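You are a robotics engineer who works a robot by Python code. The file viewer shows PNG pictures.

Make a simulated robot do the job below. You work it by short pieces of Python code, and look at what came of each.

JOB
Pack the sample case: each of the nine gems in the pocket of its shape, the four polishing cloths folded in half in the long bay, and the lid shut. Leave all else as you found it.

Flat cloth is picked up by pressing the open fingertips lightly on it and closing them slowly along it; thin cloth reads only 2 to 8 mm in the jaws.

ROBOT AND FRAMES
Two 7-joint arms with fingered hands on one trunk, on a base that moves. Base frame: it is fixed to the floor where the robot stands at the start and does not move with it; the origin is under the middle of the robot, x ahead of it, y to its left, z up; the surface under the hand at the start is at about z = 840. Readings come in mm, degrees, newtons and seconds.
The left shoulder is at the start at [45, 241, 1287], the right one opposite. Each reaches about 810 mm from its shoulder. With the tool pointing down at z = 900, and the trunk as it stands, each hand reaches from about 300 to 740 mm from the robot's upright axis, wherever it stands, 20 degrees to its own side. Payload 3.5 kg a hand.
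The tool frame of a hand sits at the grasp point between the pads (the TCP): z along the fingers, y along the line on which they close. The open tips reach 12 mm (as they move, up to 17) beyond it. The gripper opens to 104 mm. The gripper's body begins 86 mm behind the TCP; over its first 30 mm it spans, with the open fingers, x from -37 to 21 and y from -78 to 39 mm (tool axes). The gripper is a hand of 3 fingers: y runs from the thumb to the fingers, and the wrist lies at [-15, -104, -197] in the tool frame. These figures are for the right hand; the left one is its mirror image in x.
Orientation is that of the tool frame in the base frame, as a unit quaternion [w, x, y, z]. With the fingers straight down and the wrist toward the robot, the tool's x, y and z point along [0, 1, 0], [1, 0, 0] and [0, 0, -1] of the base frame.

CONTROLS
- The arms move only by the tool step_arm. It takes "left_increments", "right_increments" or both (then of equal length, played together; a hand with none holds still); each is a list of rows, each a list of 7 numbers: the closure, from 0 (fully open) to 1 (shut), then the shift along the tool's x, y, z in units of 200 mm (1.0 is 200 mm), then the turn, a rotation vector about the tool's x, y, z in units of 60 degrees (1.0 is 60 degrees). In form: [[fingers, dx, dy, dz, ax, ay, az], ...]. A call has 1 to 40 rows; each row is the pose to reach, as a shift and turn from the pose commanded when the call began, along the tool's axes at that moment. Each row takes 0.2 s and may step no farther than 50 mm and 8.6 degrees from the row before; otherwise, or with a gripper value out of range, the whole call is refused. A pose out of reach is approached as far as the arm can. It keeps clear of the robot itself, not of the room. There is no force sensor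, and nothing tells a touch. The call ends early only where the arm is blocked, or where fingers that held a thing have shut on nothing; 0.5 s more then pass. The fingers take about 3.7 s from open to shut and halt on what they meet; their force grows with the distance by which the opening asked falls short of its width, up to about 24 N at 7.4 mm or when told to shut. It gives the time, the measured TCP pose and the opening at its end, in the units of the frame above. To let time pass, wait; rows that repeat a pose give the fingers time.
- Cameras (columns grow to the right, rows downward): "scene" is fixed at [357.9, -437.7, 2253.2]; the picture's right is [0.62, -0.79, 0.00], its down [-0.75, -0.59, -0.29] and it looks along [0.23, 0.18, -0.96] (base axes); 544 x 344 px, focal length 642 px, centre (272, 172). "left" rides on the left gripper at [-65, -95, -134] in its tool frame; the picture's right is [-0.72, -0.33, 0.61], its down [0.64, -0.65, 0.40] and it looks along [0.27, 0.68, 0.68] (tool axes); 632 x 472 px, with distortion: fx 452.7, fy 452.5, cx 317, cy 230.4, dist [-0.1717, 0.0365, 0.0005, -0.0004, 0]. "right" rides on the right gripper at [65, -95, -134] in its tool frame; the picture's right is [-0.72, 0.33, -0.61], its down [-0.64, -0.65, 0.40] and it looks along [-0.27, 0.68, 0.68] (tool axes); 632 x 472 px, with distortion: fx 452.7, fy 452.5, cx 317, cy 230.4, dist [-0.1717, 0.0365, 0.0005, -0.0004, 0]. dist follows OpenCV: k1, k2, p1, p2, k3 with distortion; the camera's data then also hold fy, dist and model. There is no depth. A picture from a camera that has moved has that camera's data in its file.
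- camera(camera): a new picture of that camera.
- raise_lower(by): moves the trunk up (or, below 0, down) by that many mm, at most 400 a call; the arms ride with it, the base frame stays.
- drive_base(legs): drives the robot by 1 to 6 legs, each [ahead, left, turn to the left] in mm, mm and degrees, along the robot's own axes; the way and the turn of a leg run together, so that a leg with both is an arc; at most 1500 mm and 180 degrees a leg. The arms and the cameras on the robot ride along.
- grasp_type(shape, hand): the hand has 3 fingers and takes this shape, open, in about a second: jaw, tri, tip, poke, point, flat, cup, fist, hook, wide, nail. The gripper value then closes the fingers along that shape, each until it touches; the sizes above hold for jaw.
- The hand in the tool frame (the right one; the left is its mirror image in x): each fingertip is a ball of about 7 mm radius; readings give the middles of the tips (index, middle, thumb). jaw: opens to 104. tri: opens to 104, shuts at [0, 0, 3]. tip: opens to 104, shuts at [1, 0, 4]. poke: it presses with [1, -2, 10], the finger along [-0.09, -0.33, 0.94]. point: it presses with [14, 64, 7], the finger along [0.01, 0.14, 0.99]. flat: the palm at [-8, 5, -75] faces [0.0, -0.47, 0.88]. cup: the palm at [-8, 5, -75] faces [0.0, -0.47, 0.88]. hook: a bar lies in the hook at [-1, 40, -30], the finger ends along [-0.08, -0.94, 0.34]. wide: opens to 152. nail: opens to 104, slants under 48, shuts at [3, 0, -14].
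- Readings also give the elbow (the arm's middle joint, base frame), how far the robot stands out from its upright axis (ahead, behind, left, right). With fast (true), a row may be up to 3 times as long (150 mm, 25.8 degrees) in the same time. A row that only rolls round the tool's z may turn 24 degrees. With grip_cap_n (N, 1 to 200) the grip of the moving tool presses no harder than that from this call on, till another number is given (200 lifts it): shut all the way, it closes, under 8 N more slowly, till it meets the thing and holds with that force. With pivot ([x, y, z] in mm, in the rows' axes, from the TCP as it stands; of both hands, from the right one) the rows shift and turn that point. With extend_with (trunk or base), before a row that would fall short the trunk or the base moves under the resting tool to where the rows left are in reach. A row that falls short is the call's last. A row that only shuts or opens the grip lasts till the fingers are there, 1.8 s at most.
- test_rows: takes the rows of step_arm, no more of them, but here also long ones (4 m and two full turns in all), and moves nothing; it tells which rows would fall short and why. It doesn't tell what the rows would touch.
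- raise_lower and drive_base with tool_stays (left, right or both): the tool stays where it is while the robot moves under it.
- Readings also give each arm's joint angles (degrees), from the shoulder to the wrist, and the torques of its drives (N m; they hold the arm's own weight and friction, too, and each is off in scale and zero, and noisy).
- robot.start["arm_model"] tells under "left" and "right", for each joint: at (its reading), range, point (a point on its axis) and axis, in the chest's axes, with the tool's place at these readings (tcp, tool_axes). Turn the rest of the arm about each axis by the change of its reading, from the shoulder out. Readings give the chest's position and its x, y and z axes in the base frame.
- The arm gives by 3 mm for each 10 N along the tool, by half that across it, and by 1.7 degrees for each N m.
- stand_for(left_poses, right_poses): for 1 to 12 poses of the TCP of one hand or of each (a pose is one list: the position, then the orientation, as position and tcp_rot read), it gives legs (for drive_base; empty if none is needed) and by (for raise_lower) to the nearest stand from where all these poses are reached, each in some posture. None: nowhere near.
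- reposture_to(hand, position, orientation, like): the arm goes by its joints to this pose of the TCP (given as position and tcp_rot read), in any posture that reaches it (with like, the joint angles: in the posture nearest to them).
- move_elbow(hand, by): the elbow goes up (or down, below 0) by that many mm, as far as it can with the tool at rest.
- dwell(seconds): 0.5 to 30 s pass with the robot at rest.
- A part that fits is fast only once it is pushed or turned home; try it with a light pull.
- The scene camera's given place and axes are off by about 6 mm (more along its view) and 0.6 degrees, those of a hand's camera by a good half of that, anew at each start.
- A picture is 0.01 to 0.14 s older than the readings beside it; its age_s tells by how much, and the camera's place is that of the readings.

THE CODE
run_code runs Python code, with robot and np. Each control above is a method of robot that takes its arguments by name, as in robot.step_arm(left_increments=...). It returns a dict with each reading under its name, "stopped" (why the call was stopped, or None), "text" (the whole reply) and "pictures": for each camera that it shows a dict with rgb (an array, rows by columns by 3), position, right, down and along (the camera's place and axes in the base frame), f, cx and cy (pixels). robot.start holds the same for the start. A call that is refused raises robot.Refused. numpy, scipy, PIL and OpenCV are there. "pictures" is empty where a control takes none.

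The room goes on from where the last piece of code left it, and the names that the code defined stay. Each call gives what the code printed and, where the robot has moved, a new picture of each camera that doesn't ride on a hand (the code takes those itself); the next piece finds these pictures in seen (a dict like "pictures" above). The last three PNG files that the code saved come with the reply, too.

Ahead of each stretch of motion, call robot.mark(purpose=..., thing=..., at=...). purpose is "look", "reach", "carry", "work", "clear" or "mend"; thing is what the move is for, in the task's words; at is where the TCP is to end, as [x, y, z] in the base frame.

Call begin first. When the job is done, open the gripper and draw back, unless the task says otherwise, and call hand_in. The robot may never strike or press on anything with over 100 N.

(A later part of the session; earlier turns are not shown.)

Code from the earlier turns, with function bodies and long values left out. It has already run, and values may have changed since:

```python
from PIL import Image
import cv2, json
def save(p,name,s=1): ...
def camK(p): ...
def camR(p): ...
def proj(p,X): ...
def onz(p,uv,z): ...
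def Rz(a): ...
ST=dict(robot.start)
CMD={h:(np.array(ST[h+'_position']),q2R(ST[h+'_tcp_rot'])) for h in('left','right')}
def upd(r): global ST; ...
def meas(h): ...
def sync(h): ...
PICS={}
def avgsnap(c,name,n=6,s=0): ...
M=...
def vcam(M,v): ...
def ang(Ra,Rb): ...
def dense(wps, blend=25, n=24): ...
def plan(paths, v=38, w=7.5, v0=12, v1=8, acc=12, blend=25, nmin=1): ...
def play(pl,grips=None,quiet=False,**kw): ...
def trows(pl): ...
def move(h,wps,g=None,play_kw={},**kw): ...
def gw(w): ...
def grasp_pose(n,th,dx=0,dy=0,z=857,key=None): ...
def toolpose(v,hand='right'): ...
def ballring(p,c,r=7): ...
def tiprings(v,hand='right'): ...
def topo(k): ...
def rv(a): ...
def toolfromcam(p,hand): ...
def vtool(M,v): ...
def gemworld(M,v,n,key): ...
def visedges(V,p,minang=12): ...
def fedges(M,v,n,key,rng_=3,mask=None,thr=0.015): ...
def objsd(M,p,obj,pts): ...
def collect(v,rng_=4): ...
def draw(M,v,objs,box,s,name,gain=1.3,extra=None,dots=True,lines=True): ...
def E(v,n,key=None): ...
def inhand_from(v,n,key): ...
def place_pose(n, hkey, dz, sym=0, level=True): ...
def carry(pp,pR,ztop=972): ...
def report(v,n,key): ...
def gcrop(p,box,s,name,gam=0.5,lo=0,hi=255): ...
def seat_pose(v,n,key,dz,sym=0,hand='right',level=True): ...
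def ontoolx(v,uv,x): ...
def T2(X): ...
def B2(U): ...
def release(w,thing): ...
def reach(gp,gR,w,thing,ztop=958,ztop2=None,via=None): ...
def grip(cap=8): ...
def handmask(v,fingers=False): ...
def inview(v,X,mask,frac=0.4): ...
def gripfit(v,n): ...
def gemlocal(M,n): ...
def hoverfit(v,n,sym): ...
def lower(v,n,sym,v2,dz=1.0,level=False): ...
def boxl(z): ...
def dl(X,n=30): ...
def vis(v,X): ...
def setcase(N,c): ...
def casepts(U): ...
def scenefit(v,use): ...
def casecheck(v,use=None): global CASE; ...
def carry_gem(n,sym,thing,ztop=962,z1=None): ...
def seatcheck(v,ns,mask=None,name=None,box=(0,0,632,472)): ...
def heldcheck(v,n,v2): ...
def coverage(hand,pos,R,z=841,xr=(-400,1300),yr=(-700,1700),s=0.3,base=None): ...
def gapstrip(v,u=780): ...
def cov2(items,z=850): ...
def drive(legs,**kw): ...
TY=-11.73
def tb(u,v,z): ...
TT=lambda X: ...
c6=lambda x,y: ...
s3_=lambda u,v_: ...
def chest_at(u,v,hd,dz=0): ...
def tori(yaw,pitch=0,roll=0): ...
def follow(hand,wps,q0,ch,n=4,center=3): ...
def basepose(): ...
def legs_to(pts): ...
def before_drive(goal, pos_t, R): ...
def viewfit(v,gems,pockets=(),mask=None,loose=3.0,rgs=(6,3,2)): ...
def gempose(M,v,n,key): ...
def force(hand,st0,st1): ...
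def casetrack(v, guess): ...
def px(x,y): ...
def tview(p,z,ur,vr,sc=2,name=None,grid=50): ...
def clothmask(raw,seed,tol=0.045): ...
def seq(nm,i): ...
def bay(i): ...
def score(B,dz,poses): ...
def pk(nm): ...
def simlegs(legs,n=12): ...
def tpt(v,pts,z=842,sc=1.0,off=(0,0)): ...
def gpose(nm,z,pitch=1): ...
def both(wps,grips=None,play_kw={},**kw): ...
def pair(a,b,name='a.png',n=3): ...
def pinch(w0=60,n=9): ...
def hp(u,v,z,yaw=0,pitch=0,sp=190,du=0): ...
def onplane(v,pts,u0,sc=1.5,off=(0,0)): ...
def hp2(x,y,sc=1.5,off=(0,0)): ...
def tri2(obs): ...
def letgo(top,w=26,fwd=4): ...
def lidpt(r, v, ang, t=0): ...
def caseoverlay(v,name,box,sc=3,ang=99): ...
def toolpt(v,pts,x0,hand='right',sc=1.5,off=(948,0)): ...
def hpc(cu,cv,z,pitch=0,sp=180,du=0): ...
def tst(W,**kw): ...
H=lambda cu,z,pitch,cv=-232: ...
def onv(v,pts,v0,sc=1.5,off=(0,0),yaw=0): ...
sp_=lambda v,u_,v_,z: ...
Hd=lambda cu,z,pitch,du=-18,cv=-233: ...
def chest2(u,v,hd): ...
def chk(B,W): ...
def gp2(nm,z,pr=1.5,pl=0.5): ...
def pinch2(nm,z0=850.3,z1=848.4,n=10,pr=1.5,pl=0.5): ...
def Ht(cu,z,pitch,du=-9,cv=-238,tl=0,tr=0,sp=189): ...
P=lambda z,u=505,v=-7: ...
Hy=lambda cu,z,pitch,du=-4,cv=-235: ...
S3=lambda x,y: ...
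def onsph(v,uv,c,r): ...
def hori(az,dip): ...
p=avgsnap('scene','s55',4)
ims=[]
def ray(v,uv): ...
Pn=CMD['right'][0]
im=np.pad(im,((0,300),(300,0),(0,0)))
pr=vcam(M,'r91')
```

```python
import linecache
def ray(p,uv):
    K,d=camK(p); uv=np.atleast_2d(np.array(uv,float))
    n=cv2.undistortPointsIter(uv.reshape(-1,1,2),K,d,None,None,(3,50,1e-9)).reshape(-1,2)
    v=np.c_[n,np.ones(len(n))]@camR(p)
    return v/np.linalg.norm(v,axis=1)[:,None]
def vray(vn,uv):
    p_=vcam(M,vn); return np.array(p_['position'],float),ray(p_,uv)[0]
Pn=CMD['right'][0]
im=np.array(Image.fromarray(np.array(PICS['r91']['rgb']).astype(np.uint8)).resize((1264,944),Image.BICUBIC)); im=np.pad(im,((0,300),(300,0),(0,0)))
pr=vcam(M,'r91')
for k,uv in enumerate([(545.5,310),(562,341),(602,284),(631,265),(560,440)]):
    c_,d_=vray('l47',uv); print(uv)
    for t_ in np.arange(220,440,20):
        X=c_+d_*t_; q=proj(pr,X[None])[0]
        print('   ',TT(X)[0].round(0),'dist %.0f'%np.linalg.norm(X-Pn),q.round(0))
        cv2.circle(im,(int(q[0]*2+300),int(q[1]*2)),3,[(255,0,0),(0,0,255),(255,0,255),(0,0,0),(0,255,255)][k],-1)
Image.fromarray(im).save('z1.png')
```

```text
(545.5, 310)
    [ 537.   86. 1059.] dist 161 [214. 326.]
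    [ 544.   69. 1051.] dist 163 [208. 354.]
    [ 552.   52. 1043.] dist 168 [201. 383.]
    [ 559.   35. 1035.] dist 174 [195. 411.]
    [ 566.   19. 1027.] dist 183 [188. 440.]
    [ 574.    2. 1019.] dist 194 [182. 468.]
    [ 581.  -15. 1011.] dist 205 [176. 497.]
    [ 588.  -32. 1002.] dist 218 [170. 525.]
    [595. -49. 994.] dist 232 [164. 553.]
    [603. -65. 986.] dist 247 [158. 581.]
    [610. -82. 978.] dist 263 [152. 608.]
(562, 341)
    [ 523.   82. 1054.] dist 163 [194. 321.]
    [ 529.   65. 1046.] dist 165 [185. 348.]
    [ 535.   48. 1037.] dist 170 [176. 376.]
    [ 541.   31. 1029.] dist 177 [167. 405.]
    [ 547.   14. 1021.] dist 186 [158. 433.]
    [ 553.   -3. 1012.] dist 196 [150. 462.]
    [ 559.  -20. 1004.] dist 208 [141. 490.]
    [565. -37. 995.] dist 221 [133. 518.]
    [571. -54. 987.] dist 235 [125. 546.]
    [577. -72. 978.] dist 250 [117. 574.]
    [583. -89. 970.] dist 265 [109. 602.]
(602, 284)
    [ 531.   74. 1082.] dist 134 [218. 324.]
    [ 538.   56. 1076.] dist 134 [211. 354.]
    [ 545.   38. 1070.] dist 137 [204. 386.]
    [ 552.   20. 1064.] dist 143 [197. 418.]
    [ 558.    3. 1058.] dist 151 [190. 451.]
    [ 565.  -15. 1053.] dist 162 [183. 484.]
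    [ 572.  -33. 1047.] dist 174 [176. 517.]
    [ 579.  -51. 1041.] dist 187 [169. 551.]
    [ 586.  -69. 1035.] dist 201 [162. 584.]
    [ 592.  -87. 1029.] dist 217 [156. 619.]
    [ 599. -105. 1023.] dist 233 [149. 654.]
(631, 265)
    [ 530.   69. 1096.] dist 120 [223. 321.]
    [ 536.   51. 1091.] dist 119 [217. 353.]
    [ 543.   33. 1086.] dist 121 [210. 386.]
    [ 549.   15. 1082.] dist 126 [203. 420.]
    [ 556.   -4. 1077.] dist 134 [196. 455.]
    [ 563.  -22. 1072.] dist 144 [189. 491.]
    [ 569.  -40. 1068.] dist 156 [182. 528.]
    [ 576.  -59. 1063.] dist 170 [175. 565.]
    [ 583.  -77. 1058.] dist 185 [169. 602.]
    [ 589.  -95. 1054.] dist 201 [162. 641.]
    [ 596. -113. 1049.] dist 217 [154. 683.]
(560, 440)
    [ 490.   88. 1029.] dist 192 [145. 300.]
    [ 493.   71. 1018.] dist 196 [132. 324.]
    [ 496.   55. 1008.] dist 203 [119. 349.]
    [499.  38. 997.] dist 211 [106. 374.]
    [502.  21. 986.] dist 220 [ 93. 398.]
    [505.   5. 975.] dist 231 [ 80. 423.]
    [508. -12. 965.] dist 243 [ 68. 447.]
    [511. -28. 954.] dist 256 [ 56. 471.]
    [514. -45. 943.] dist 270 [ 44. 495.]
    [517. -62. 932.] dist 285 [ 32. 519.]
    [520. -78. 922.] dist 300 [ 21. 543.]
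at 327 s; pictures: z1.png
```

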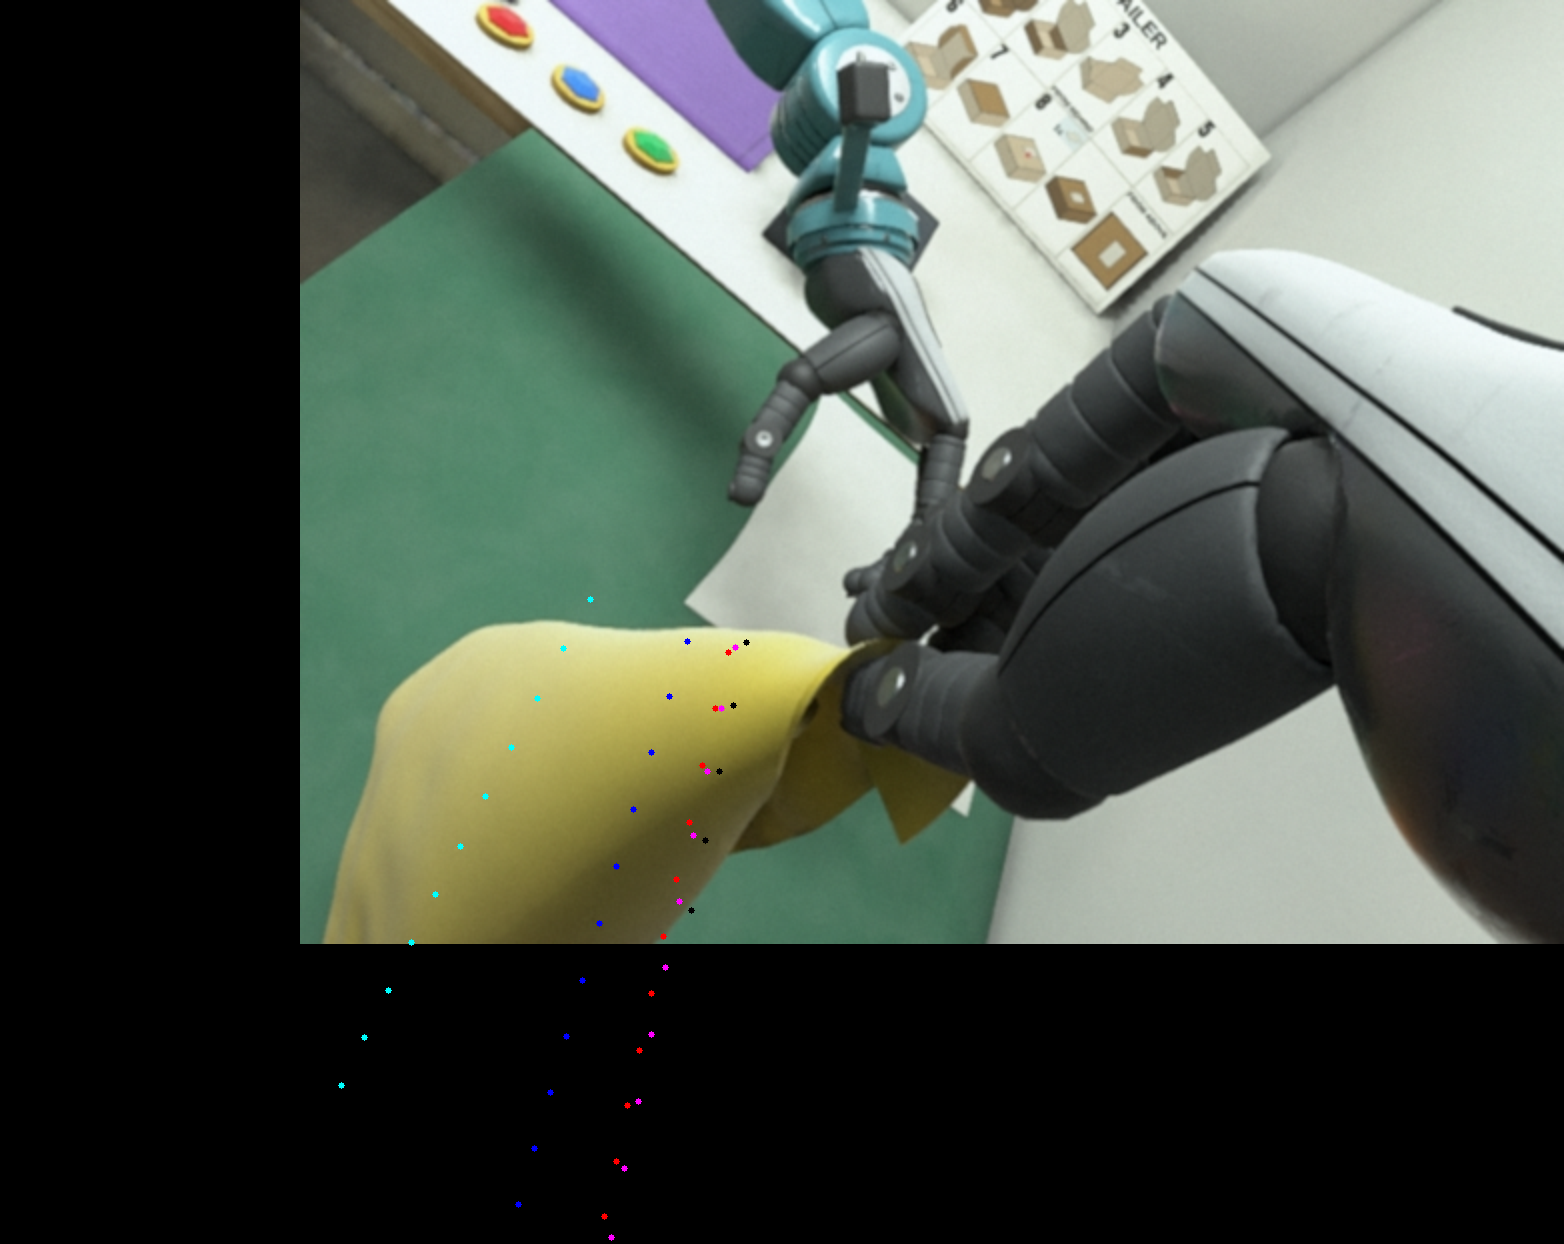

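```python
print(ST['right_joints'] if 'right_joints' in ST else [k for k in ST])
am=robot.start['arm_model']; print([j['range'] for j in am['right']['joints']] if 'joints' in am['right'] else am['right'].keys())
for yaw in (110,130,150,170):
  for (u_,v_,z_,pt) in [(525,20,1205,5),(450,-20,1205,5),(450,-20,1205,30),(480,-20,1230,-20)]:
    pl=plan({'right':[(tb(u_,v_,z_),tori(yaw,pt))]}); print(yaw,(u_,v_,z_,pt),trows(pl)[:150])
```

```text
['stopped', 'text', 'time', 'left_position', 'left_tcp_rot', 'left_gripper_width', 'left_shape', 'left_fingertips', 'left_joint angles', 'left_joint torques', 'left_elbow', 'right_position', 'right_tcp_rot', 'right_gripper_width', 'right_shape', 'right_fingertips', 'right_joint angles', 'right_joint torques', 'right_elbow', 'trunk travel left (down, up)', 'robot x, y, heading', 'stands out', 'chest position', 'chest axes', 'pictures', 'arm_model', "right joints allow a turn about the tool's z of", "left joints allow a turn about the tool's z of", 'the left hand was carried 11.0 mm aside', 'stopped in row 2 (right hand)', 'taken', 'stopped in row 3 (right hand)']
dict_keys(['at', 'range', 'point', 'axis', 'slides', 'tcp', 'tool_axes'])
110 (525, 20, 1205, 5) right hand would fall short: row 4, 5, 6 (row 4: the arm is stretched; short by 1.0 mm and 4.0 degrees; no clear posture reaches the last pose from he
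110 (450, -20, 1205, 5) every row is in reach
right fingertips at the last pose, as now bent (base frame): [[430.0, -112.0, 1202.0], [446.0, -111.0, 1203.0], [438.0, -123.0, 
110 (450, -20, 1205, 30) every row is in reach
right fingertips at the last pose, as now bent (base frame): [[430.0, -111.0, 1202.0], [446.0, -110.0, 1202.0], [438.0, -121.0, 
110 (480, -20, 1230, -20) right hand would fall short: row 6 (row 6: joint 2 at its end (1 is at the shoulder); short by 3.0 mm and 2.0 degrees; the last pose is in reach with 
130 (525, 20, 1205, 5) right hand would fall short: row 4, 5, 6, 7, 8, 9 (row 4: the arm is stretched; short by 0.0 mm and 5.0 degrees; no clear posture reaches the last pos
130 (450, -20, 1205, 5) every row is in reach
right fingertips at the last pose, as now bent (base frame): [[431.0, -114.0, 1202.0], [446.0, -107.0, 1203.0], [442.0, -122.0, 
130 (450, -20, 1205, 30) every row is in reach
right fingertips at the last pose, as now bent (base frame): [[431.0, -113.0, 1202.0], [445.0, -106.0, 1202.0], [441.0, -119.0, 
130 (480, -20, 1230, -20) right hand would fall short: row 6, 7, 8, 9, 10 (row 6: joint 2 at its end (1 is at the shoulder); short by 8.0 mm and 7.0 degrees; the last pose is i
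150 (525, 20, 1205, 5) right hand would fall short: row 4, 5, 6, 7, 8, 9, 10, 11 (row 4: the arm is stretched; short by 1.0 mm and 7.0 degrees; no clear posture reaches the 
150 (450, -20, 1205, 5) right hand would fall short: row 7, 8, 9, 10, 11 (row 7: joint 2 at its end (1 is at the shoulder); short by 4.0 mm and 4.0 degrees; no clear posture 
150 (450, -20, 1205, 30) right hand would fall short: row 8, 9, 10, 11, 12 (row 8: the arm is stretched; short by 9.0 mm and 8.0 degrees; no clear posture reaches the last pos
150 (480, -20, 1230, -20) right hand would fall short: row 5, 6, 7, 8, 9, 10, 11, 12 (row 5: joint 2 at its end (1 is at the shoulder); short by 2.0 mm and 4.0 degrees; the las
170 (525, 20, 1205, 5) right hand would fall short: row 4, 5, 6, 7, 8, 9, 10, 11, 12, 13, 14 (row 4: the arm is stretched; short by 0.0 mm and 7.0 degrees; no clear posture 
170 (450, -20, 1205, 5) right hand would fall short: row 6, 7, 8, 9, 10, 11, 12, 13, 14 (row 6: the arm is stretched; short by 6.0 mm and 7.0 degrees; no clear posture reache
170 (450, -20, 1205, 30) right hand would fall short: row 5, 6, 7, 8, 9, 10, 11, 12, 13, 14 (row 5: the arm is stretched; short by 2.0 mm and 4.0 degrees; no clear posture rea
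170 (480, -20, 1230, -20) right hand would fall short: row 5, 6, 7, 8, 9, 10, 11, 12, 13, 14 (row 5: the arm is stretched; short by 3.0 mm and 6.0 degrees; no clear posture rea
at 327 s; pictures: scene
```

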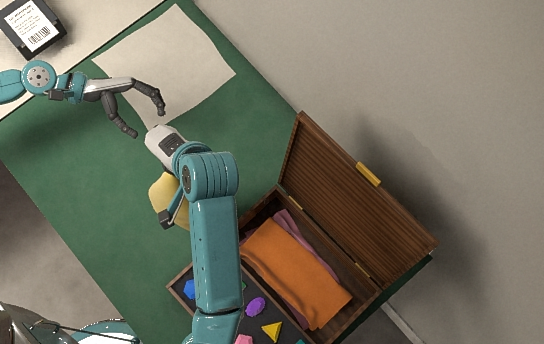

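```python
print(ST['right_joint angles'],am['right']['range'])
for yaw in (-60,-90,-120,-150):
  for (u_,v_,z_,pt) in [(560,10,1215,5),(500,0,1215,5),(560,10,1215,25),(560,10,1215,-15)]:
    pl=plan({'right':[(tb(530,10,1210),tori(0,pt)),(tb(u_,v_,z_),tori(yaw,pt))]}); t_=trows(pl); print(yaw,(u_,v_,z_,pt),t_[:22] if 'short' not in t_ else t_[:260])
```

```text
[117.5, -4.7, -73.9, 44.9, 116.8, -78.0, -32.6] [[-66.0, 170.0], [-23.0, 147.0], [-147.0, 147.0], [2.0, 144.0], [-164.0, 164.0], [-115.0, 115.0], [-172.0, 172.0]]
-60 (560, 10, 1215, 5) right hand would fall short: row 18, 19, 20, 21, 22, 23 (row 18: joint 2 at its end (1 is at the shoulder); short by 5.0 mm and 9.0 degrees; no clear posture reaches the last pose from here; it does with the base 71.0 mm ahead and 71.0 to the left and the trun
-60 (500, 0, 1215, 5) right hand would fall short: row 19, 20, 21, 22, 23 (row 19: joint 2 at its end (1 is at the shoulder); short by 4.0 mm and 9.0 degrees; no clear posture reaches the last pose from here; it does with the base 71.0 mm ahead and 71.0 to the left; it does with th
-60 (560, 10, 1215, 25) right hand would fall short: row 18, 19, 20, 21, 22, 23 (row 18: joint 2 at its end (1 is at the shoulder); short by 4.0 mm and 7.0 degrees; no clear posture reaches the last pose from here; it does with the base 141.0 mm ahead and 141.0 to the left; with exte
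-60 (560, 10, 1215, -15) right hand would fall short: row 14, 15, 16, 17, 18, 19, 20, 21, 22, 23 (row 14: joint 2 at its end (1 is at the shoulder); short by 2.0 mm and 4.0 degrees; no clear posture reaches the last pose from here; it does with the base 71.0 mm ahead and 71.0 to the l
-90 (560, 10, 1215, 5) right hand would fall short: row 18, 19, 20, 21, 22, 23, 24, 25, 26, 27 (row 18: joint 2 at its end (1 is at the shoulder); short by 4.0 mm and 9.0 degrees; no clear posture reaches the last pose from here; it does with the base 141.0 mm ahead and 141.0 to the
-90 (500, 0, 1215, 5) right hand would fall short: row 18, 19, 20, 21, 22, 23, 24, 25, 26, 27 (row 18: joint 2 at its end (1 is at the shoulder); short by 2.0 mm and 4.0 degrees; no clear posture reaches the last pose from here; it does with the base 141.0 mm ahead and 141.0 to the
-90 (560, 10, 1215, 25) right hand would fall short: row 18, 19, 20, 21, 22, 23, 24, 25, 26, 27 (row 18: joint 2 at its end (1 is at the shoulder); short by 2.0 mm and 7.0 degrees; no clear posture reaches the last pose from here; it does with the base 212.0 mm ahead and 212.0 to the
-90 (560, 10, 1215, -15) right hand would fall short: row 14, 15, 16, 17, 18, 19, 20, 21, 22, 23, 24, 25, 26, 27 (row 14: joint 2 at its end (1 is at the shoulder); short by 2.0 mm and 4.0 degrees; no clear posture reaches the last pose from here; it does with the base 141.0 mm ahead 
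-120 (560, 10, 1215, 5) right hand would fall short: row 18, 19, 20, 21, 22, 23, 24, 25, 26, 27, 28, 29, 30, 31 (row 18: joint 2 at its end (1 is at the shoulder); short by 3.0 mm and 10.0 degrees; no clear posture reaches the last pose from here; it does with the base 141.0 mm ahead
-120 (500, 0, 1215, 5) right hand would fall short: row 18, 19, 20, 21, 22, 23, 24, 25, 26, 27, 28, 29, 30, 31 (row 18: joint 2 at its end (1 is at the shoulder); short by 1.0 mm and 6.0 degrees; no clear posture reaches the last pose from here; it does with the base 141.0 mm ahead 
-120 (560, 10, 1215, 25) right hand would fall short: row 18, 19, 20, 21, 22, 23, 24, 25, 26, 27, 28, 29, 30, 31 (row 18: joint 2 at its end (1 is at the shoulder); short by 2.0 mm and 8.0 degrees; no clear posture reaches the last pose from here; it does with the base 212.0 mm ahead 
-120 (560, 10, 1215, -15) right hand would fall short: row 14, 15, 16, 17, 18, 19, 20, 21, 22, 23, 24, 25, 26, 27, 28, 29, 30, 31 (row 14: joint 2 at its end (1 is at the shoulder); short by 2.0 mm and 4.0 degrees; no clear posture reaches the last pose from here; it does with the base
-150 (560, 10, 1215, 5) right hand would fall short: row 18, 19, 20, 21, 22, 23, 24, 25, 26, 27, 28, 29, 30, 31, 32, 33, 34, 35 (row 18: joint 2 at its end (1 is at the shoulder); short by 2.0 mm and 10.0 degrees; no clear posture reaches the last pose from here; it does with the bas
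-150 (500, 0, 1215, 5) right hand would fall short: row 18, 19, 20, 21, 22, 23, 24, 25, 26, 27, 28, 29, 30, 31, 32, 33, 34, 35 (row 18: joint 2 at its end (1 is at the shoulder); short by 1.0 mm and 6.0 degrees; no clear posture reaches the last pose from here; it does with the base
-150 (560, 10, 1215, 25) right hand would fall short: row 18, 19, 20, 21, 22, 23, 24, 25, 26, 27, 28, 29, 30, 31, 32, 33, 34, 35 (row 18: joint 2 at its end (1 is at the shoulder); short by 1.0 mm and 8.0 degrees; no clear posture reaches the last pose from here; it does with the base
-150 (560, 10, 1215, -15) right hand would fall short: row 14, 15, 16, 17, 18, 19, 20, 21, 22, 23, 24, 25, 26, 27, 28, 29, 30, 31, 32, 33, 34, 35 (row 14: joint 2 at its end (1 is at the shoulder); short by 2.0 mm and 4.0 degrees; no clear posture reaches the last pose from here; it do
at 327 s; pictures: scene
```

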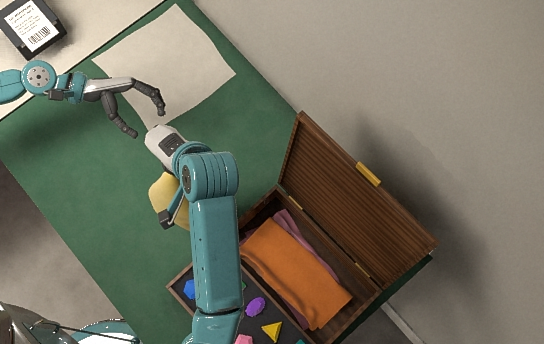

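```python
def yawof(R):
    y=Rz(-TY)@R[:,1]; return round(np.degrees(np.arctan2(y[1],y[0])),1)
for nm in ['l44','l45','l46','r87','r88','r89','r90','s52','s53','s54']:
    if nm in PICS:
        c_=PICS[nm]['cmd']; print(nm,TT(c_['right'][0]),yawof(c_['right'][1]),TT(c_['left'][0]),yawof(c_['left'][1]),TT(np.array(PICS[nm]['position'])))
ims=[np.array(PICS[nm]['rgb']).astype(np.uint8) for nm in ['l45','r88','r89','r90'] if nm in PICS]
Image.fromarray(np.vstack([np.hstack(ims[:2]),np.hstack(ims[2:4])])).save('z1.png')
ims=[np.array(PICS[nm]['rgb']).astype(np.uint8) for nm in ['s52','s53'] if nm in PICS]
Image.fromarray(np.hstack(ims)).resize((544*len(ims)*2,688),Image.BICUBIC).save('z2.png')
gcrop(PICS['l45'],(280,0,632,160),4,'z3.png',gam=0.8)
```

```text
l44 [[ 677.33 -317.34 1030.  ]] 3.6 [[ 665.57 -130.71 1030.  ]] 3.6 [[ 537.38 -204.42 1130.3 ]]
l45 [[ 540.   20. 1262.]] 3.0 [[ 470.  270. 1080.]] -45.0 [[ 338.18  309.31 1192.7 ]]
l46 [[ 525.   20. 1205.]] 88.0 [[ 555.  180. 1030.]] 2.0 [[ 456.65  270.48 1147.1 ]]
r87 [[ 588.51 -322.94  890.  ]] 3.6 [[ 570.76 -136.68  890.  ]] 3.6 [[ 547.2  -259.07 1049.5 ]]
r88 [[ 568.55 -324.19  888.  ]] 3.6 [[ 552.79 -137.82  888.  ]] 3.6 [[ 527.08 -260.08 1047.7 ]]
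r89 [[ 677.33 -317.34 1030.  ]] 3.6 [[ 665.57 -130.71 1030.  ]] 3.6 [[ 542.57 -259.41 1128.7 ]]
r90 [[ 540.   20. 1262.]] 3.0 [[ 470.  270. 1080.]] -45.0 [[ 401.39   79.16 1354.3 ]]
s52 [[ 677.33 -317.34 1030.  ]] 3.6 [[ 665.57 -130.71 1030.  ]] 3.6 [[ 439.41 -355.8  2253.2 ]]
s53 [[ 540.   20. 1262.]] 3.0 [[ 470.  270. 1080.]] -45.0 [[ 439.41 -355.8  2253.2 ]]
s54 [[ 525.   20. 1205.]] 88.0 [[ 555.  180. 1030.]] 2.0 [[ 439.41 -355.8  2253.2 ]]
at 327 s; pictures: z1.png, z3.png
```

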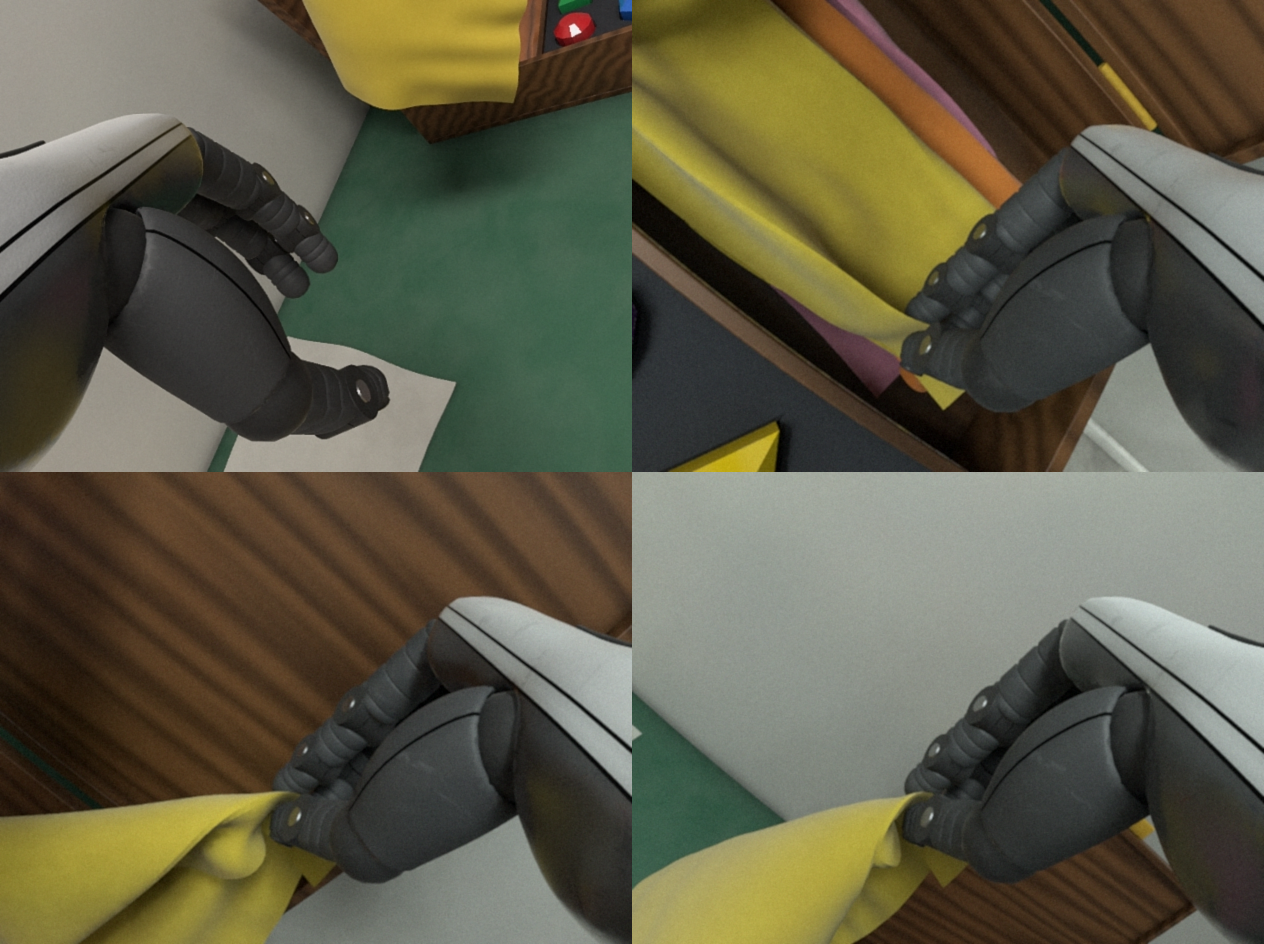

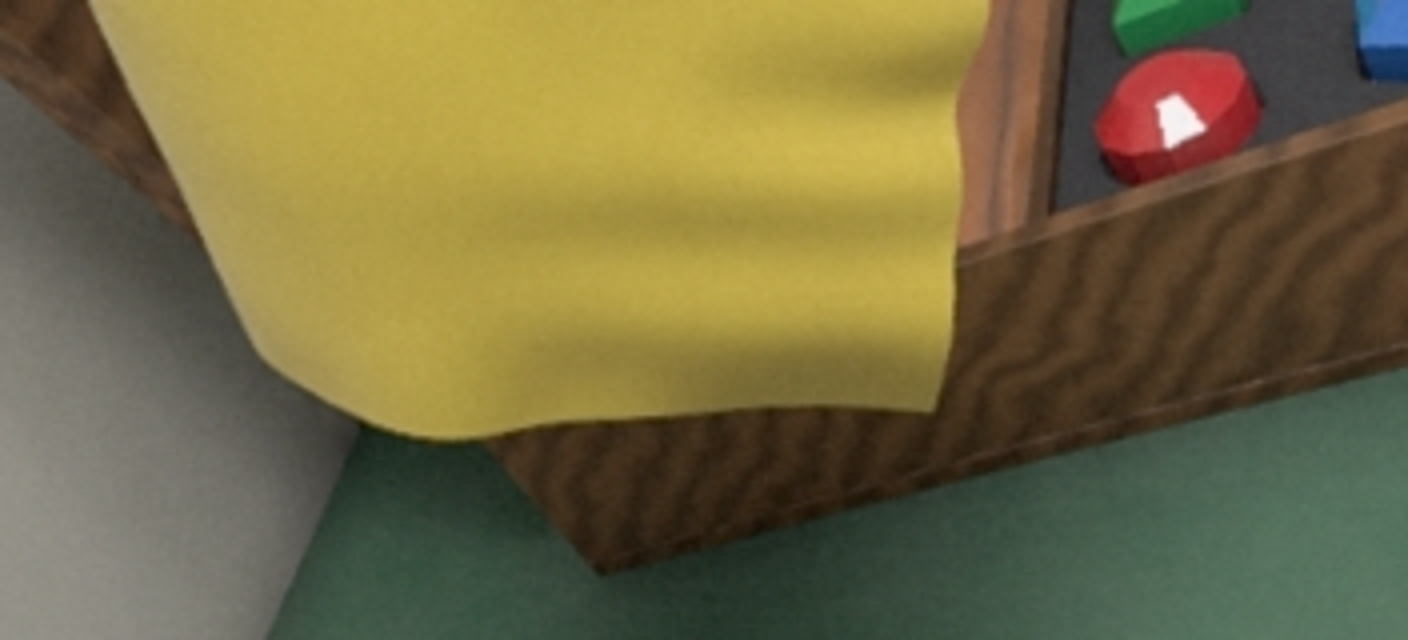

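```python
import time
def short(t_): return 'OK' if 'short' not in t_ else t_[:200]
for yaw in (-70,-90,-110):
  for (u_,v_,z_,pt) in [(540,-300,1250,5),(540,-240,1250,5),(540,-180,1250,5),(540,-300,1250,20),(560,-360,1250,5)]:
    pl=plan({'right':[(tb(530,-60,1245),tori(60,pt)),(tb(u_,v_+40,z_),tori(-20,pt)),(tb(u_,v_,z_),tori(yaw,pt))]}); print(yaw,(u_,v_,z_,pt),short(trows(pl)))
for az in (-20,-35,-50,-65):
  for (u_,v_,z_) in [(490,-280,1060),(490,-220,1060),(490,-160,1060)]:
    pl=plan({'left':[(tb(u_,v_,z_),hori(az,10))]}); print('L',az,(u_,v_,z_),short(trows(pl)))
```

```text
-70 (540, -300, 1250, 5) OK
-70 (540, -240, 1250, 5) OK
-70 (540, -180, 1250, 5) OK
-70 (540, -300, 1250, 20) OK
-70 (560, -360, 1250, 5) OK
-90 (540, -300, 1250, 5) OK
-90 (540, -240, 1250, 5) OK
-90 (540, -180, 1250, 5) right hand would fall short: row 25, 26, 27 (row 25: joint 2, 3, 6 at its end (1 is at the shoulder); short by 2.0 mm and 3.0 degrees; the last pose is in reach with the trunk moved by 100.0 mm; with 
-90 (540, -300, 1250, 20) OK
-90 (560, -360, 1250, 5) OK
-110 (540, -300, 1250, 5) right hand would fall short: row 26, 27, 28, 29 (row 26: joint 6 at its end (1 is at the shoulder); short by 1.0 mm and 153.0 degrees; the last pose is in reach with the trunk moved by 100.0 mm; with 
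-110 (540, -240, 1250, 5) right hand would fall short: row 26, 27, 28, 29 (row 26: joint 5, 6 at its end (1 is at the shoulder); short by 2.0 mm and 149.0 degrees; the last pose is in reach with the trunk moved by 200.0 mm; wi
-110 (540, -180, 1250, 5) right hand would fall short: row 24, 25, 26, 27, 28, 29 (row 24: joint 2, 3, 6 at its end (1 is at the shoulder); short by 1.0 mm and 4.0 degrees; no clear posture reaches the last pose from here; it 
-110 (540, -300, 1250, 20) right hand would fall short: row 27, 28, 29, 30 (row 27: joint 6 at its end (1 is at the shoulder); short by 1.0 mm and 156.0 degrees; no clear posture reaches the last pose from here; it does with th
-110 (560, -360, 1250, 5) right hand would fall short: row 26, 27, 28, 29 (row 26: joint 6 at its end (1 is at the shoulder); short by 2.0 mm and 167.0 degrees; another posture of the arm reaches the last pose; with extend_wit
L -20 (490, -280, 1060) left hand would fall short: row 14, 15 (row 14: joint 2, 6 at its end (1 is at the shoulder); short by 14.0 mm and 2.0 degrees; no clear posture reaches the last pose from here; it does with the base 
L -20 (490, -220, 1060) OK
L -20 (490, -160, 1060) OK
L -35 (490, -280, 1060) OK
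L -35 (490, -220, 1060) OK
L -35 (490, -160, 1060) OK
L -50 (490, -280, 1060) OK
L -50 (490, -220, 1060) OK
L -50 (490, -160, 1060) OK
L -65 (490, -280, 1060) OK
L -65 (490, -220, 1060) OK
L -65 (490, -160, 1060) OK
at 327 s; pictures: scene
```

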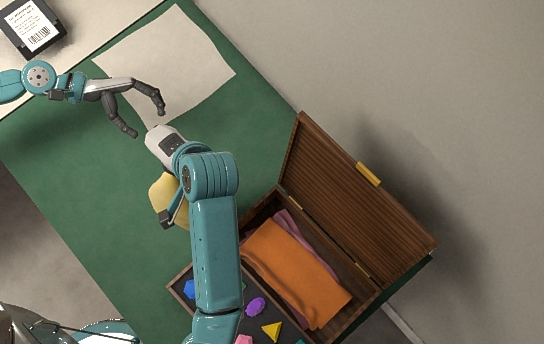

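```python
W=[{'right':(tb(530,-10,1250),tori(60,5)),'left':(tb(500,170,1060),hori(-78,20))},
   {'right':(tb(540,-200,1252),tori(-15,5)),'left':(tb(440,10,1080),hori(-55,12))},
   {'right':(tb(540,-260,1250),tori(-90,5)),'left':(tb(425,-172,1085),hori(-42,10))}]
print(tst(W,w=8.2))
# predicted view
R_=W[-1]['left'][1]; P_=W[-1]['left'][0]
pc=dict(PICS['l47']); R0=PICS['l47']['cmd']['left'][1]; P0=PICS['l47']['cmd']['left'][0]
Q=R_@R0.T; pc['position']=P_+Q@(np.array(pc['position'])-P0)
for k in('right','down','along'): pc[k]=Q@np.array(pc[k])
print(TT(pc['position']))
for X in [(540,-260,1250),(491,-244,1064),(495,-260,1030),(540,-260,945),(510,-260,1130)]: print(X,proj(pc,tb(*X)[None]))
```

```text
(25, 'left hand would fall short: row 10, 11, 12, 13, 14, 15, 16, 17, 18, 19, 20, 21, 22, 23, 24, 25 (row 10: joint 4 at its end (1 is at the shoulder); short by 4.0 mm and 1.0 degrees; the last pose is in reach with the trunk moved by 150.0 mm; with extend_with the robot looks for a place from which the rows are in reach)\nleft fingertips at the last pose, as now bent (base frame): [[412.0, -238.0, 1091.0], [410.0, -235.0, 1074.0], [354.0, -278.0, 1085.0]]\nright fingertips at the last pose, as now bent (base frame): [[482.0, -364.0, 1247.0], [466.0, -360.0, 1248.0], [478.0, -351.0, 1247.0]]')
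[[ 271.44 -161.75 1173.82]]
(540, -260, 1250) [[698.46 141.73]]
(491, -244, 1064) [[436.28 383.63]]
(495, -260, 1030) [[414.85 430.76]]
(540, -260, 945) [[343.74 450.88]]
(510, -260, 1130) [[547.25 311.9 ]]
at 327 s; pictures: scene
```

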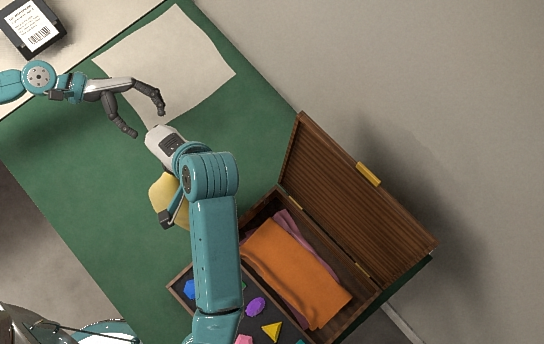

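```python
def predcam(base,P_,R_):
    hd='left' if base[0]=='l' else 'right'
    pc=dict(PICS[base]); P0,R0=PICS[base]['cmd'][hd]
    Q=R_@R0.T; pc['position']=P_+Q@(np.array(pc['position'])-P0)
    for k in('right','down','along'): pc[k]=Q@np.array(pc[k])
    return pc
W=[{'right':(tb(540,-10,1250),tori(60,5)),'left':(tb(530,170,1055),hori(-80,22))},
   {'right':(tb(590,-200,1252),tori(-15,5)),'left':(tb(490,10,1075),hori(-58,15))},
   {'right':(tb(600,-260,1250),tori(-90,5)),'left':(tb(470,-205,1085),hori(-42,12))}]
print(tst(W,w=8.2))
pc=predcam('l47',*W[-1]['left']); print(TT(pc['position']))
for X in [(600,-260,1250),(551,-244,1064),(555,-260,1030),(600,-260,945),(570,-260,1130)]: print(X,proj(pc,tb(*X)[None]))
```

```text
(31, 'left hand would fall short: row 20, 21, 22, 23, 24, 25 (row 20: joint 4 at its end (1 is at the shoulder); short by 4.0 mm and 1.0 degrees; another posture of the arm reaches the last pose; with extend_with the robot looks for a place from which the rows are in reach)\nright hand would fall short: row 18, 19, 20, 21, 22, 23, 24, 25, 26, 27, 28, 29, 30, 31 (row 18: joint 2, 6 at its end (1 is at the shoulder); short by 4.0 mm and 2.0 degrees; no clear posture reaches the last pose from here; it does with the base 212.0 mm ahead and 212.0 to the left; with extend_with the robot looks for a place from which the rows are in reach)\nleft fingertips at the last pose, as now bent (base frame): [[449.0, -279.0, 1091.0], [447.0, -276.0, 1074.0], [391.0, -319.0, 1085.0]]\nright fingertips at the last pose, as now bent (base frame): [[535.0, -375.0, 1244.0], [530.0, -371.0, 1258.0], [538.0, -363.0, 1248.0]]')
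[[ 318.8  -196.88 1177.98]]
(600, -260, 1250) [[649.47  88.81]]
(551, -244, 1064) [[400.94 327.73]]
(555, -260, 1030) [[384.81 376.81]]
(600, -260, 945) [[326.24 407.3 ]]
(570, -260, 1130) [[505.57 256.28]]
at 327 s; pictures: scene
```

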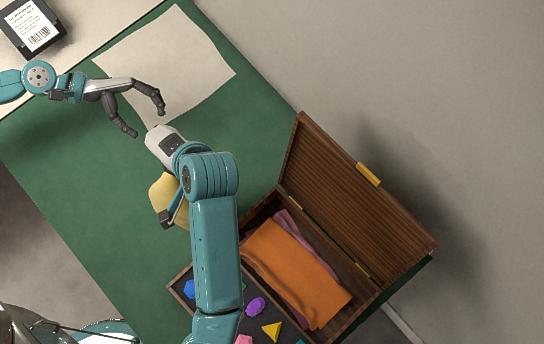

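```python
print(TT(np.array(ST['chest position'])),ST['chest axes'],ST['left_joint angles'],TT(np.array(ST['left_elbow'])))
for (cu_,cv_) in [(560,-260),(580,-290),(560,-300),(600,-320)]:
    pl=plan({'right':[(tb(530,-40,1248),tori(60,5)),(tb(cu_-10,cv_+30,1250),tori(-15,5)),(tb(cu_,cv_,1250),tori(-90,5))]},w=8.2); print((cu_,cv_),len(pl['right']),short(trows(pl)))
    for az,dip in [(-42,12),(-55,12),(-55,25)]:
        R_=hori(az,dip); tg=tb(cu_-49,cv_+16,1064); P_=tg-R_@np.array([0,25,85.])
        pl=plan({'left':[(tb(530,20,1070),hori(-70,20)),(P_,R_),(tg,R_)]}); print('    ',az,dip,TT(P_),short(trows(pl)))
```

```text
[[  60.66  -99.34 1179.6 ]] [[0.9682, -0.2006, -0.1496], [0.2029, 0.9792, -0.0001], [0.1465, -0.0303, 0.9887]] [81.1, 75.9, -83.2, 95.4, 151.6, -29.6, 0.1] [[ 177.89  427.08 1149.  ]]
(560, -260) 31 right hand would fall short: row 21, 22, 23, 24, 25, 26, 27, 28, 29, 30, 31 (row 21: joint 2, 6 at its end (1 is at the shoulder); short by 5.0 mm and 6.0 degrees; no clear posture reaches the last po
     -42 12 [[ 432.48 -206.95 1081.67]] left hand would fall short: row 12, 13 (row 12: the arm would meet the robot's body; short by 37.0 mm and 5.0 degrees; another posture of the arm reaches the last pose; with extend_with the robot look
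     -55 12 [[ 442.83 -190.23 1081.67]] OK
     -55 25 [[ 446.34 -195.24 1099.92]] OK
(580, -290) 31 right hand would fall short: row 22, 23, 24, 25, 26, 27, 28, 29, 30, 31 (row 22: joint 2, 6 at its end (1 is at the shoulder); short by 8.0 mm and 10.0 degrees; no clear posture reaches the last pose 
     -42 12 [[ 452.48 -236.95 1081.67]] OK
     -55 12 [[ 462.83 -220.23 1081.67]] OK
     -55 25 [[ 466.34 -225.24 1099.92]] OK
(560, -300) 31 right hand would fall short: row 22, 23, 24, 25, 26, 27, 28, 29, 30, 31 (row 22: joint 3, 6 at its end (1 is at the shoulder); short by 4.0 mm and 7.0 degrees; no clear posture reaches the last pose f
     -42 12 [[ 432.48 -246.95 1081.67]] left hand would fall short: row 12, 13 (row 12: the arm would meet the robot's body; short by 6.0 mm and 1.0 degrees; another posture of the arm reaches the last pose; with extend_with the robot looks
     -55 12 [[ 442.83 -230.23 1081.67]] OK
     -55 25 [[ 446.34 -235.24 1099.92]] OK
(600, -320) 31 right hand would fall short: row 22, 23, 24, 25, 26, 27, 28, 29, 30, 31 (row 22: joint 2 at its end (1 is at the shoulder); short by 8.0 mm and 10.0 degrees; no clear posture reaches the last pose fro
     -42 12 [[ 472.48 -266.95 1081.67]] OK
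     -55 12 [[ 482.83 -250.23 1081.67]] OK
     -55 25 [[ 486.34 -255.24 1099.92]] OK
at 327 s; pictures: scene
```

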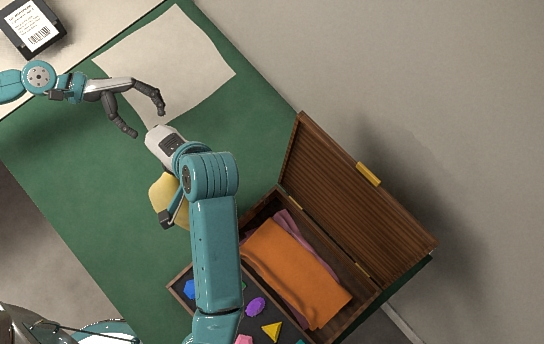

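```python
def meet(cu_,cv_,psi,az,dip,pt=5,z_=1245):
    a_=np.radians(psi-108); R_=hori(az,dip); tg=tb(cu_+52*np.cos(a_),cv_+52*np.sin(a_),z_-186); P_=tg-R_@np.array([0,25,85.])
    return [{'right':(tb(530,-50,z_),tori(62,5)),'left':(tb(545,150,1055),hori(-80,22))},
       {'right':(tb(cu_-5,cv_+35,z_),tori(-10,pt)),'left':(tb(520,-10,1075),hori(-68,20))},
       {'right':(tb(cu_,cv_,z_),tori(psi,pt)),'left':(P_,R_)}]
for a in [(540,-300,-90,-55,15),(550,-320,-90,-52,15),(560,-340,-90,-50,15),(550,-320,-80,-50,15),(560,-340,-90,-50,15,20),(560,-320,-90,-50,15,20),(580,-340,-90,-48,15,20)]:
    W=meet(*a); n_,t_=tst(W); print(a,n_,short(t_))
```

```text
(540, -300, -90, -55, 15) 33 left hand would fall short: row 31, 32, 33 (row 31: the arm would meet the robot's body; short by 5.0 mm and 0.0 degrees; the last pose is in reach with the trunk moved by 100.0 mm; with extend_with t
(550, -320, -90, -52, 15) 34 left hand would fall short: row 33, 34 (row 33: the arm would meet the robot's body; short by 17.0 mm and 1.0 degrees; the last pose is in reach with the trunk moved by 50.0 mm; with extend_with the r
(560, -340, -90, -50, 15) 34 right hand would fall short: row 24, 25, 26, 27, 28, 29, 30, 31, 32, 33, 34 (row 24: joint 3, 6 at its end (1 is at the shoulder); short by 3.0 mm and 8.0 degrees; no clear posture reaches the last po
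(550, -320, -80, -50, 15) 34 left hand would fall short: row 32, 33, 34 (row 32: the arm would meet the robot's body; short by 13.0 mm and 1.0 degrees; the last pose is in reach with the trunk moved by 100.0 mm; with extend_with 
(560, -340, -90, -50, 15, 20) 35 right hand would fall short: row 25, 26, 27, 28, 29, 30, 31, 32, 33, 34, 35 (row 25: joint 3, 6 at its end (1 is at the shoulder); short by 2.0 mm and 9.0 degrees; no clear posture reaches the last po
(560, -320, -90, -50, 15, 20) 34 right hand would fall short: row 24, 25, 26, 27, 28, 29, 30, 31, 32, 33, 34 (row 24: joint 3, 6 at its end (1 is at the shoulder); short by 2.0 mm and 6.0 degrees; no clear posture reaches the last po
(580, -340, -90, -48, 15, 20) 35 right hand would fall short: row 25, 26, 27, 28, 29, 30, 31, 32, 33, 34, 35 (row 25: joint 3, 6 at its end (1 is at the shoulder); short by 3.0 mm and 8.0 degrees; no clear posture reaches the last po
at 327 s; pictures: scene
```

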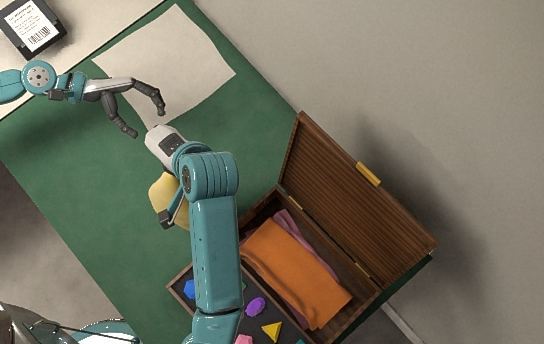

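```python
W=[{'right':(tb(530,-40,1245),tori(62,5)),'left':(tb(550,150,1050),hori(-80,22))},
   {'right':(tb(555,-240,1245),tori(0,5)),'left':(tb(515,-10,1075),hori(-62,18))}]
n_,t_=tst(W); print(n_,short(t_))
robot.mark(purpose='mend',thing='yellow polishing cloth',at=W[-1]['right'][0].tolist())
r=both(W,play_kw=dict(quiet=True),w=8.2)
r=upd(robot.raise_lower(by=110,tool_stays='both')); print(r['text'][:600])
for hd in('right','left'): print(hd,TT(meas(hd)[0]),TT(CMD[hd][0]),ang(meas(hd)[1],CMD[hd][1]))
print(TT(np.array(ST['chest position'])))
```

```text
21 OK
time: 335.4
left_position: [502.1, -114.7, 1074.5]
left_tcp_rot: [0.469, 0.484, 0.648, -0.354]
left_gripper_width: 54.4
left_shape: jaw
left_fingertips: [[-6.7, 35.3, 3.7], [10.5, 35.3, 4.3], [0.5, -36.4, 3.0]]
left_joint angles: [21.1, 37.1, -37.7, 123.2, 0.8, -42.6, 119.5]
left_joint torques: [8.21, 1.59, 3.8, 3.57, -0.51, 0.51, 0.15]
left_elbow: [207.0, 273.0, 1054.0]
right_position: [494.9, -347.6, 1244.5]
right_tcp_rot: [0.33, 0.712, 0.457, -0.419]
right_gripper_width: 0.0
right_shape: jaw
right_fingertips: [[6.0, -0.8, 2.9], [-9.9, -1.5, 2.0], [-0.9, -12.8, 2.3]]
right_joint angles: [120
right [[ 555.23 -239.73 1244.5 ]] [[ 555. -240. 1245.]] 0.20593525045209551
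left [[ 514.93  -10.23 1074.5 ]] [[ 515.  -10. 1075.]] 0.2752740005456706
[[  32.19  -99.43 1288.5 ]]
at 335 s; pictures: scene
```

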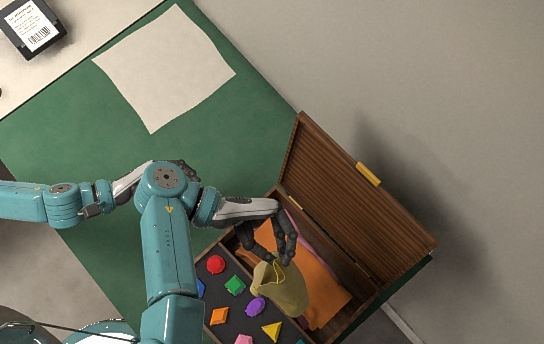

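```python
for hd in('right','left'): sync(hd)
p=avgsnap('scene','s56',8); gcrop(p,(230,230,330,340),9,'z1.png',gam=0.7)
pair('r92','l48',n=3)
for X in [(555,-240,1245),(555,-240,940),(555,-290,1030),(540,-290,1060)]: print(X,(sp_('s56',*X)-[230,230]+0.5)*9)
```

```text
(555, -240, 1245) [497.75 265.48]
(555, -240, 940) [472.8  483.03]
(555, -290, 1030) [636.06 612.  ]
(540, -290, 1060) [586.85 645.53]
at 335 s; pictures: z1.png, a.png
```

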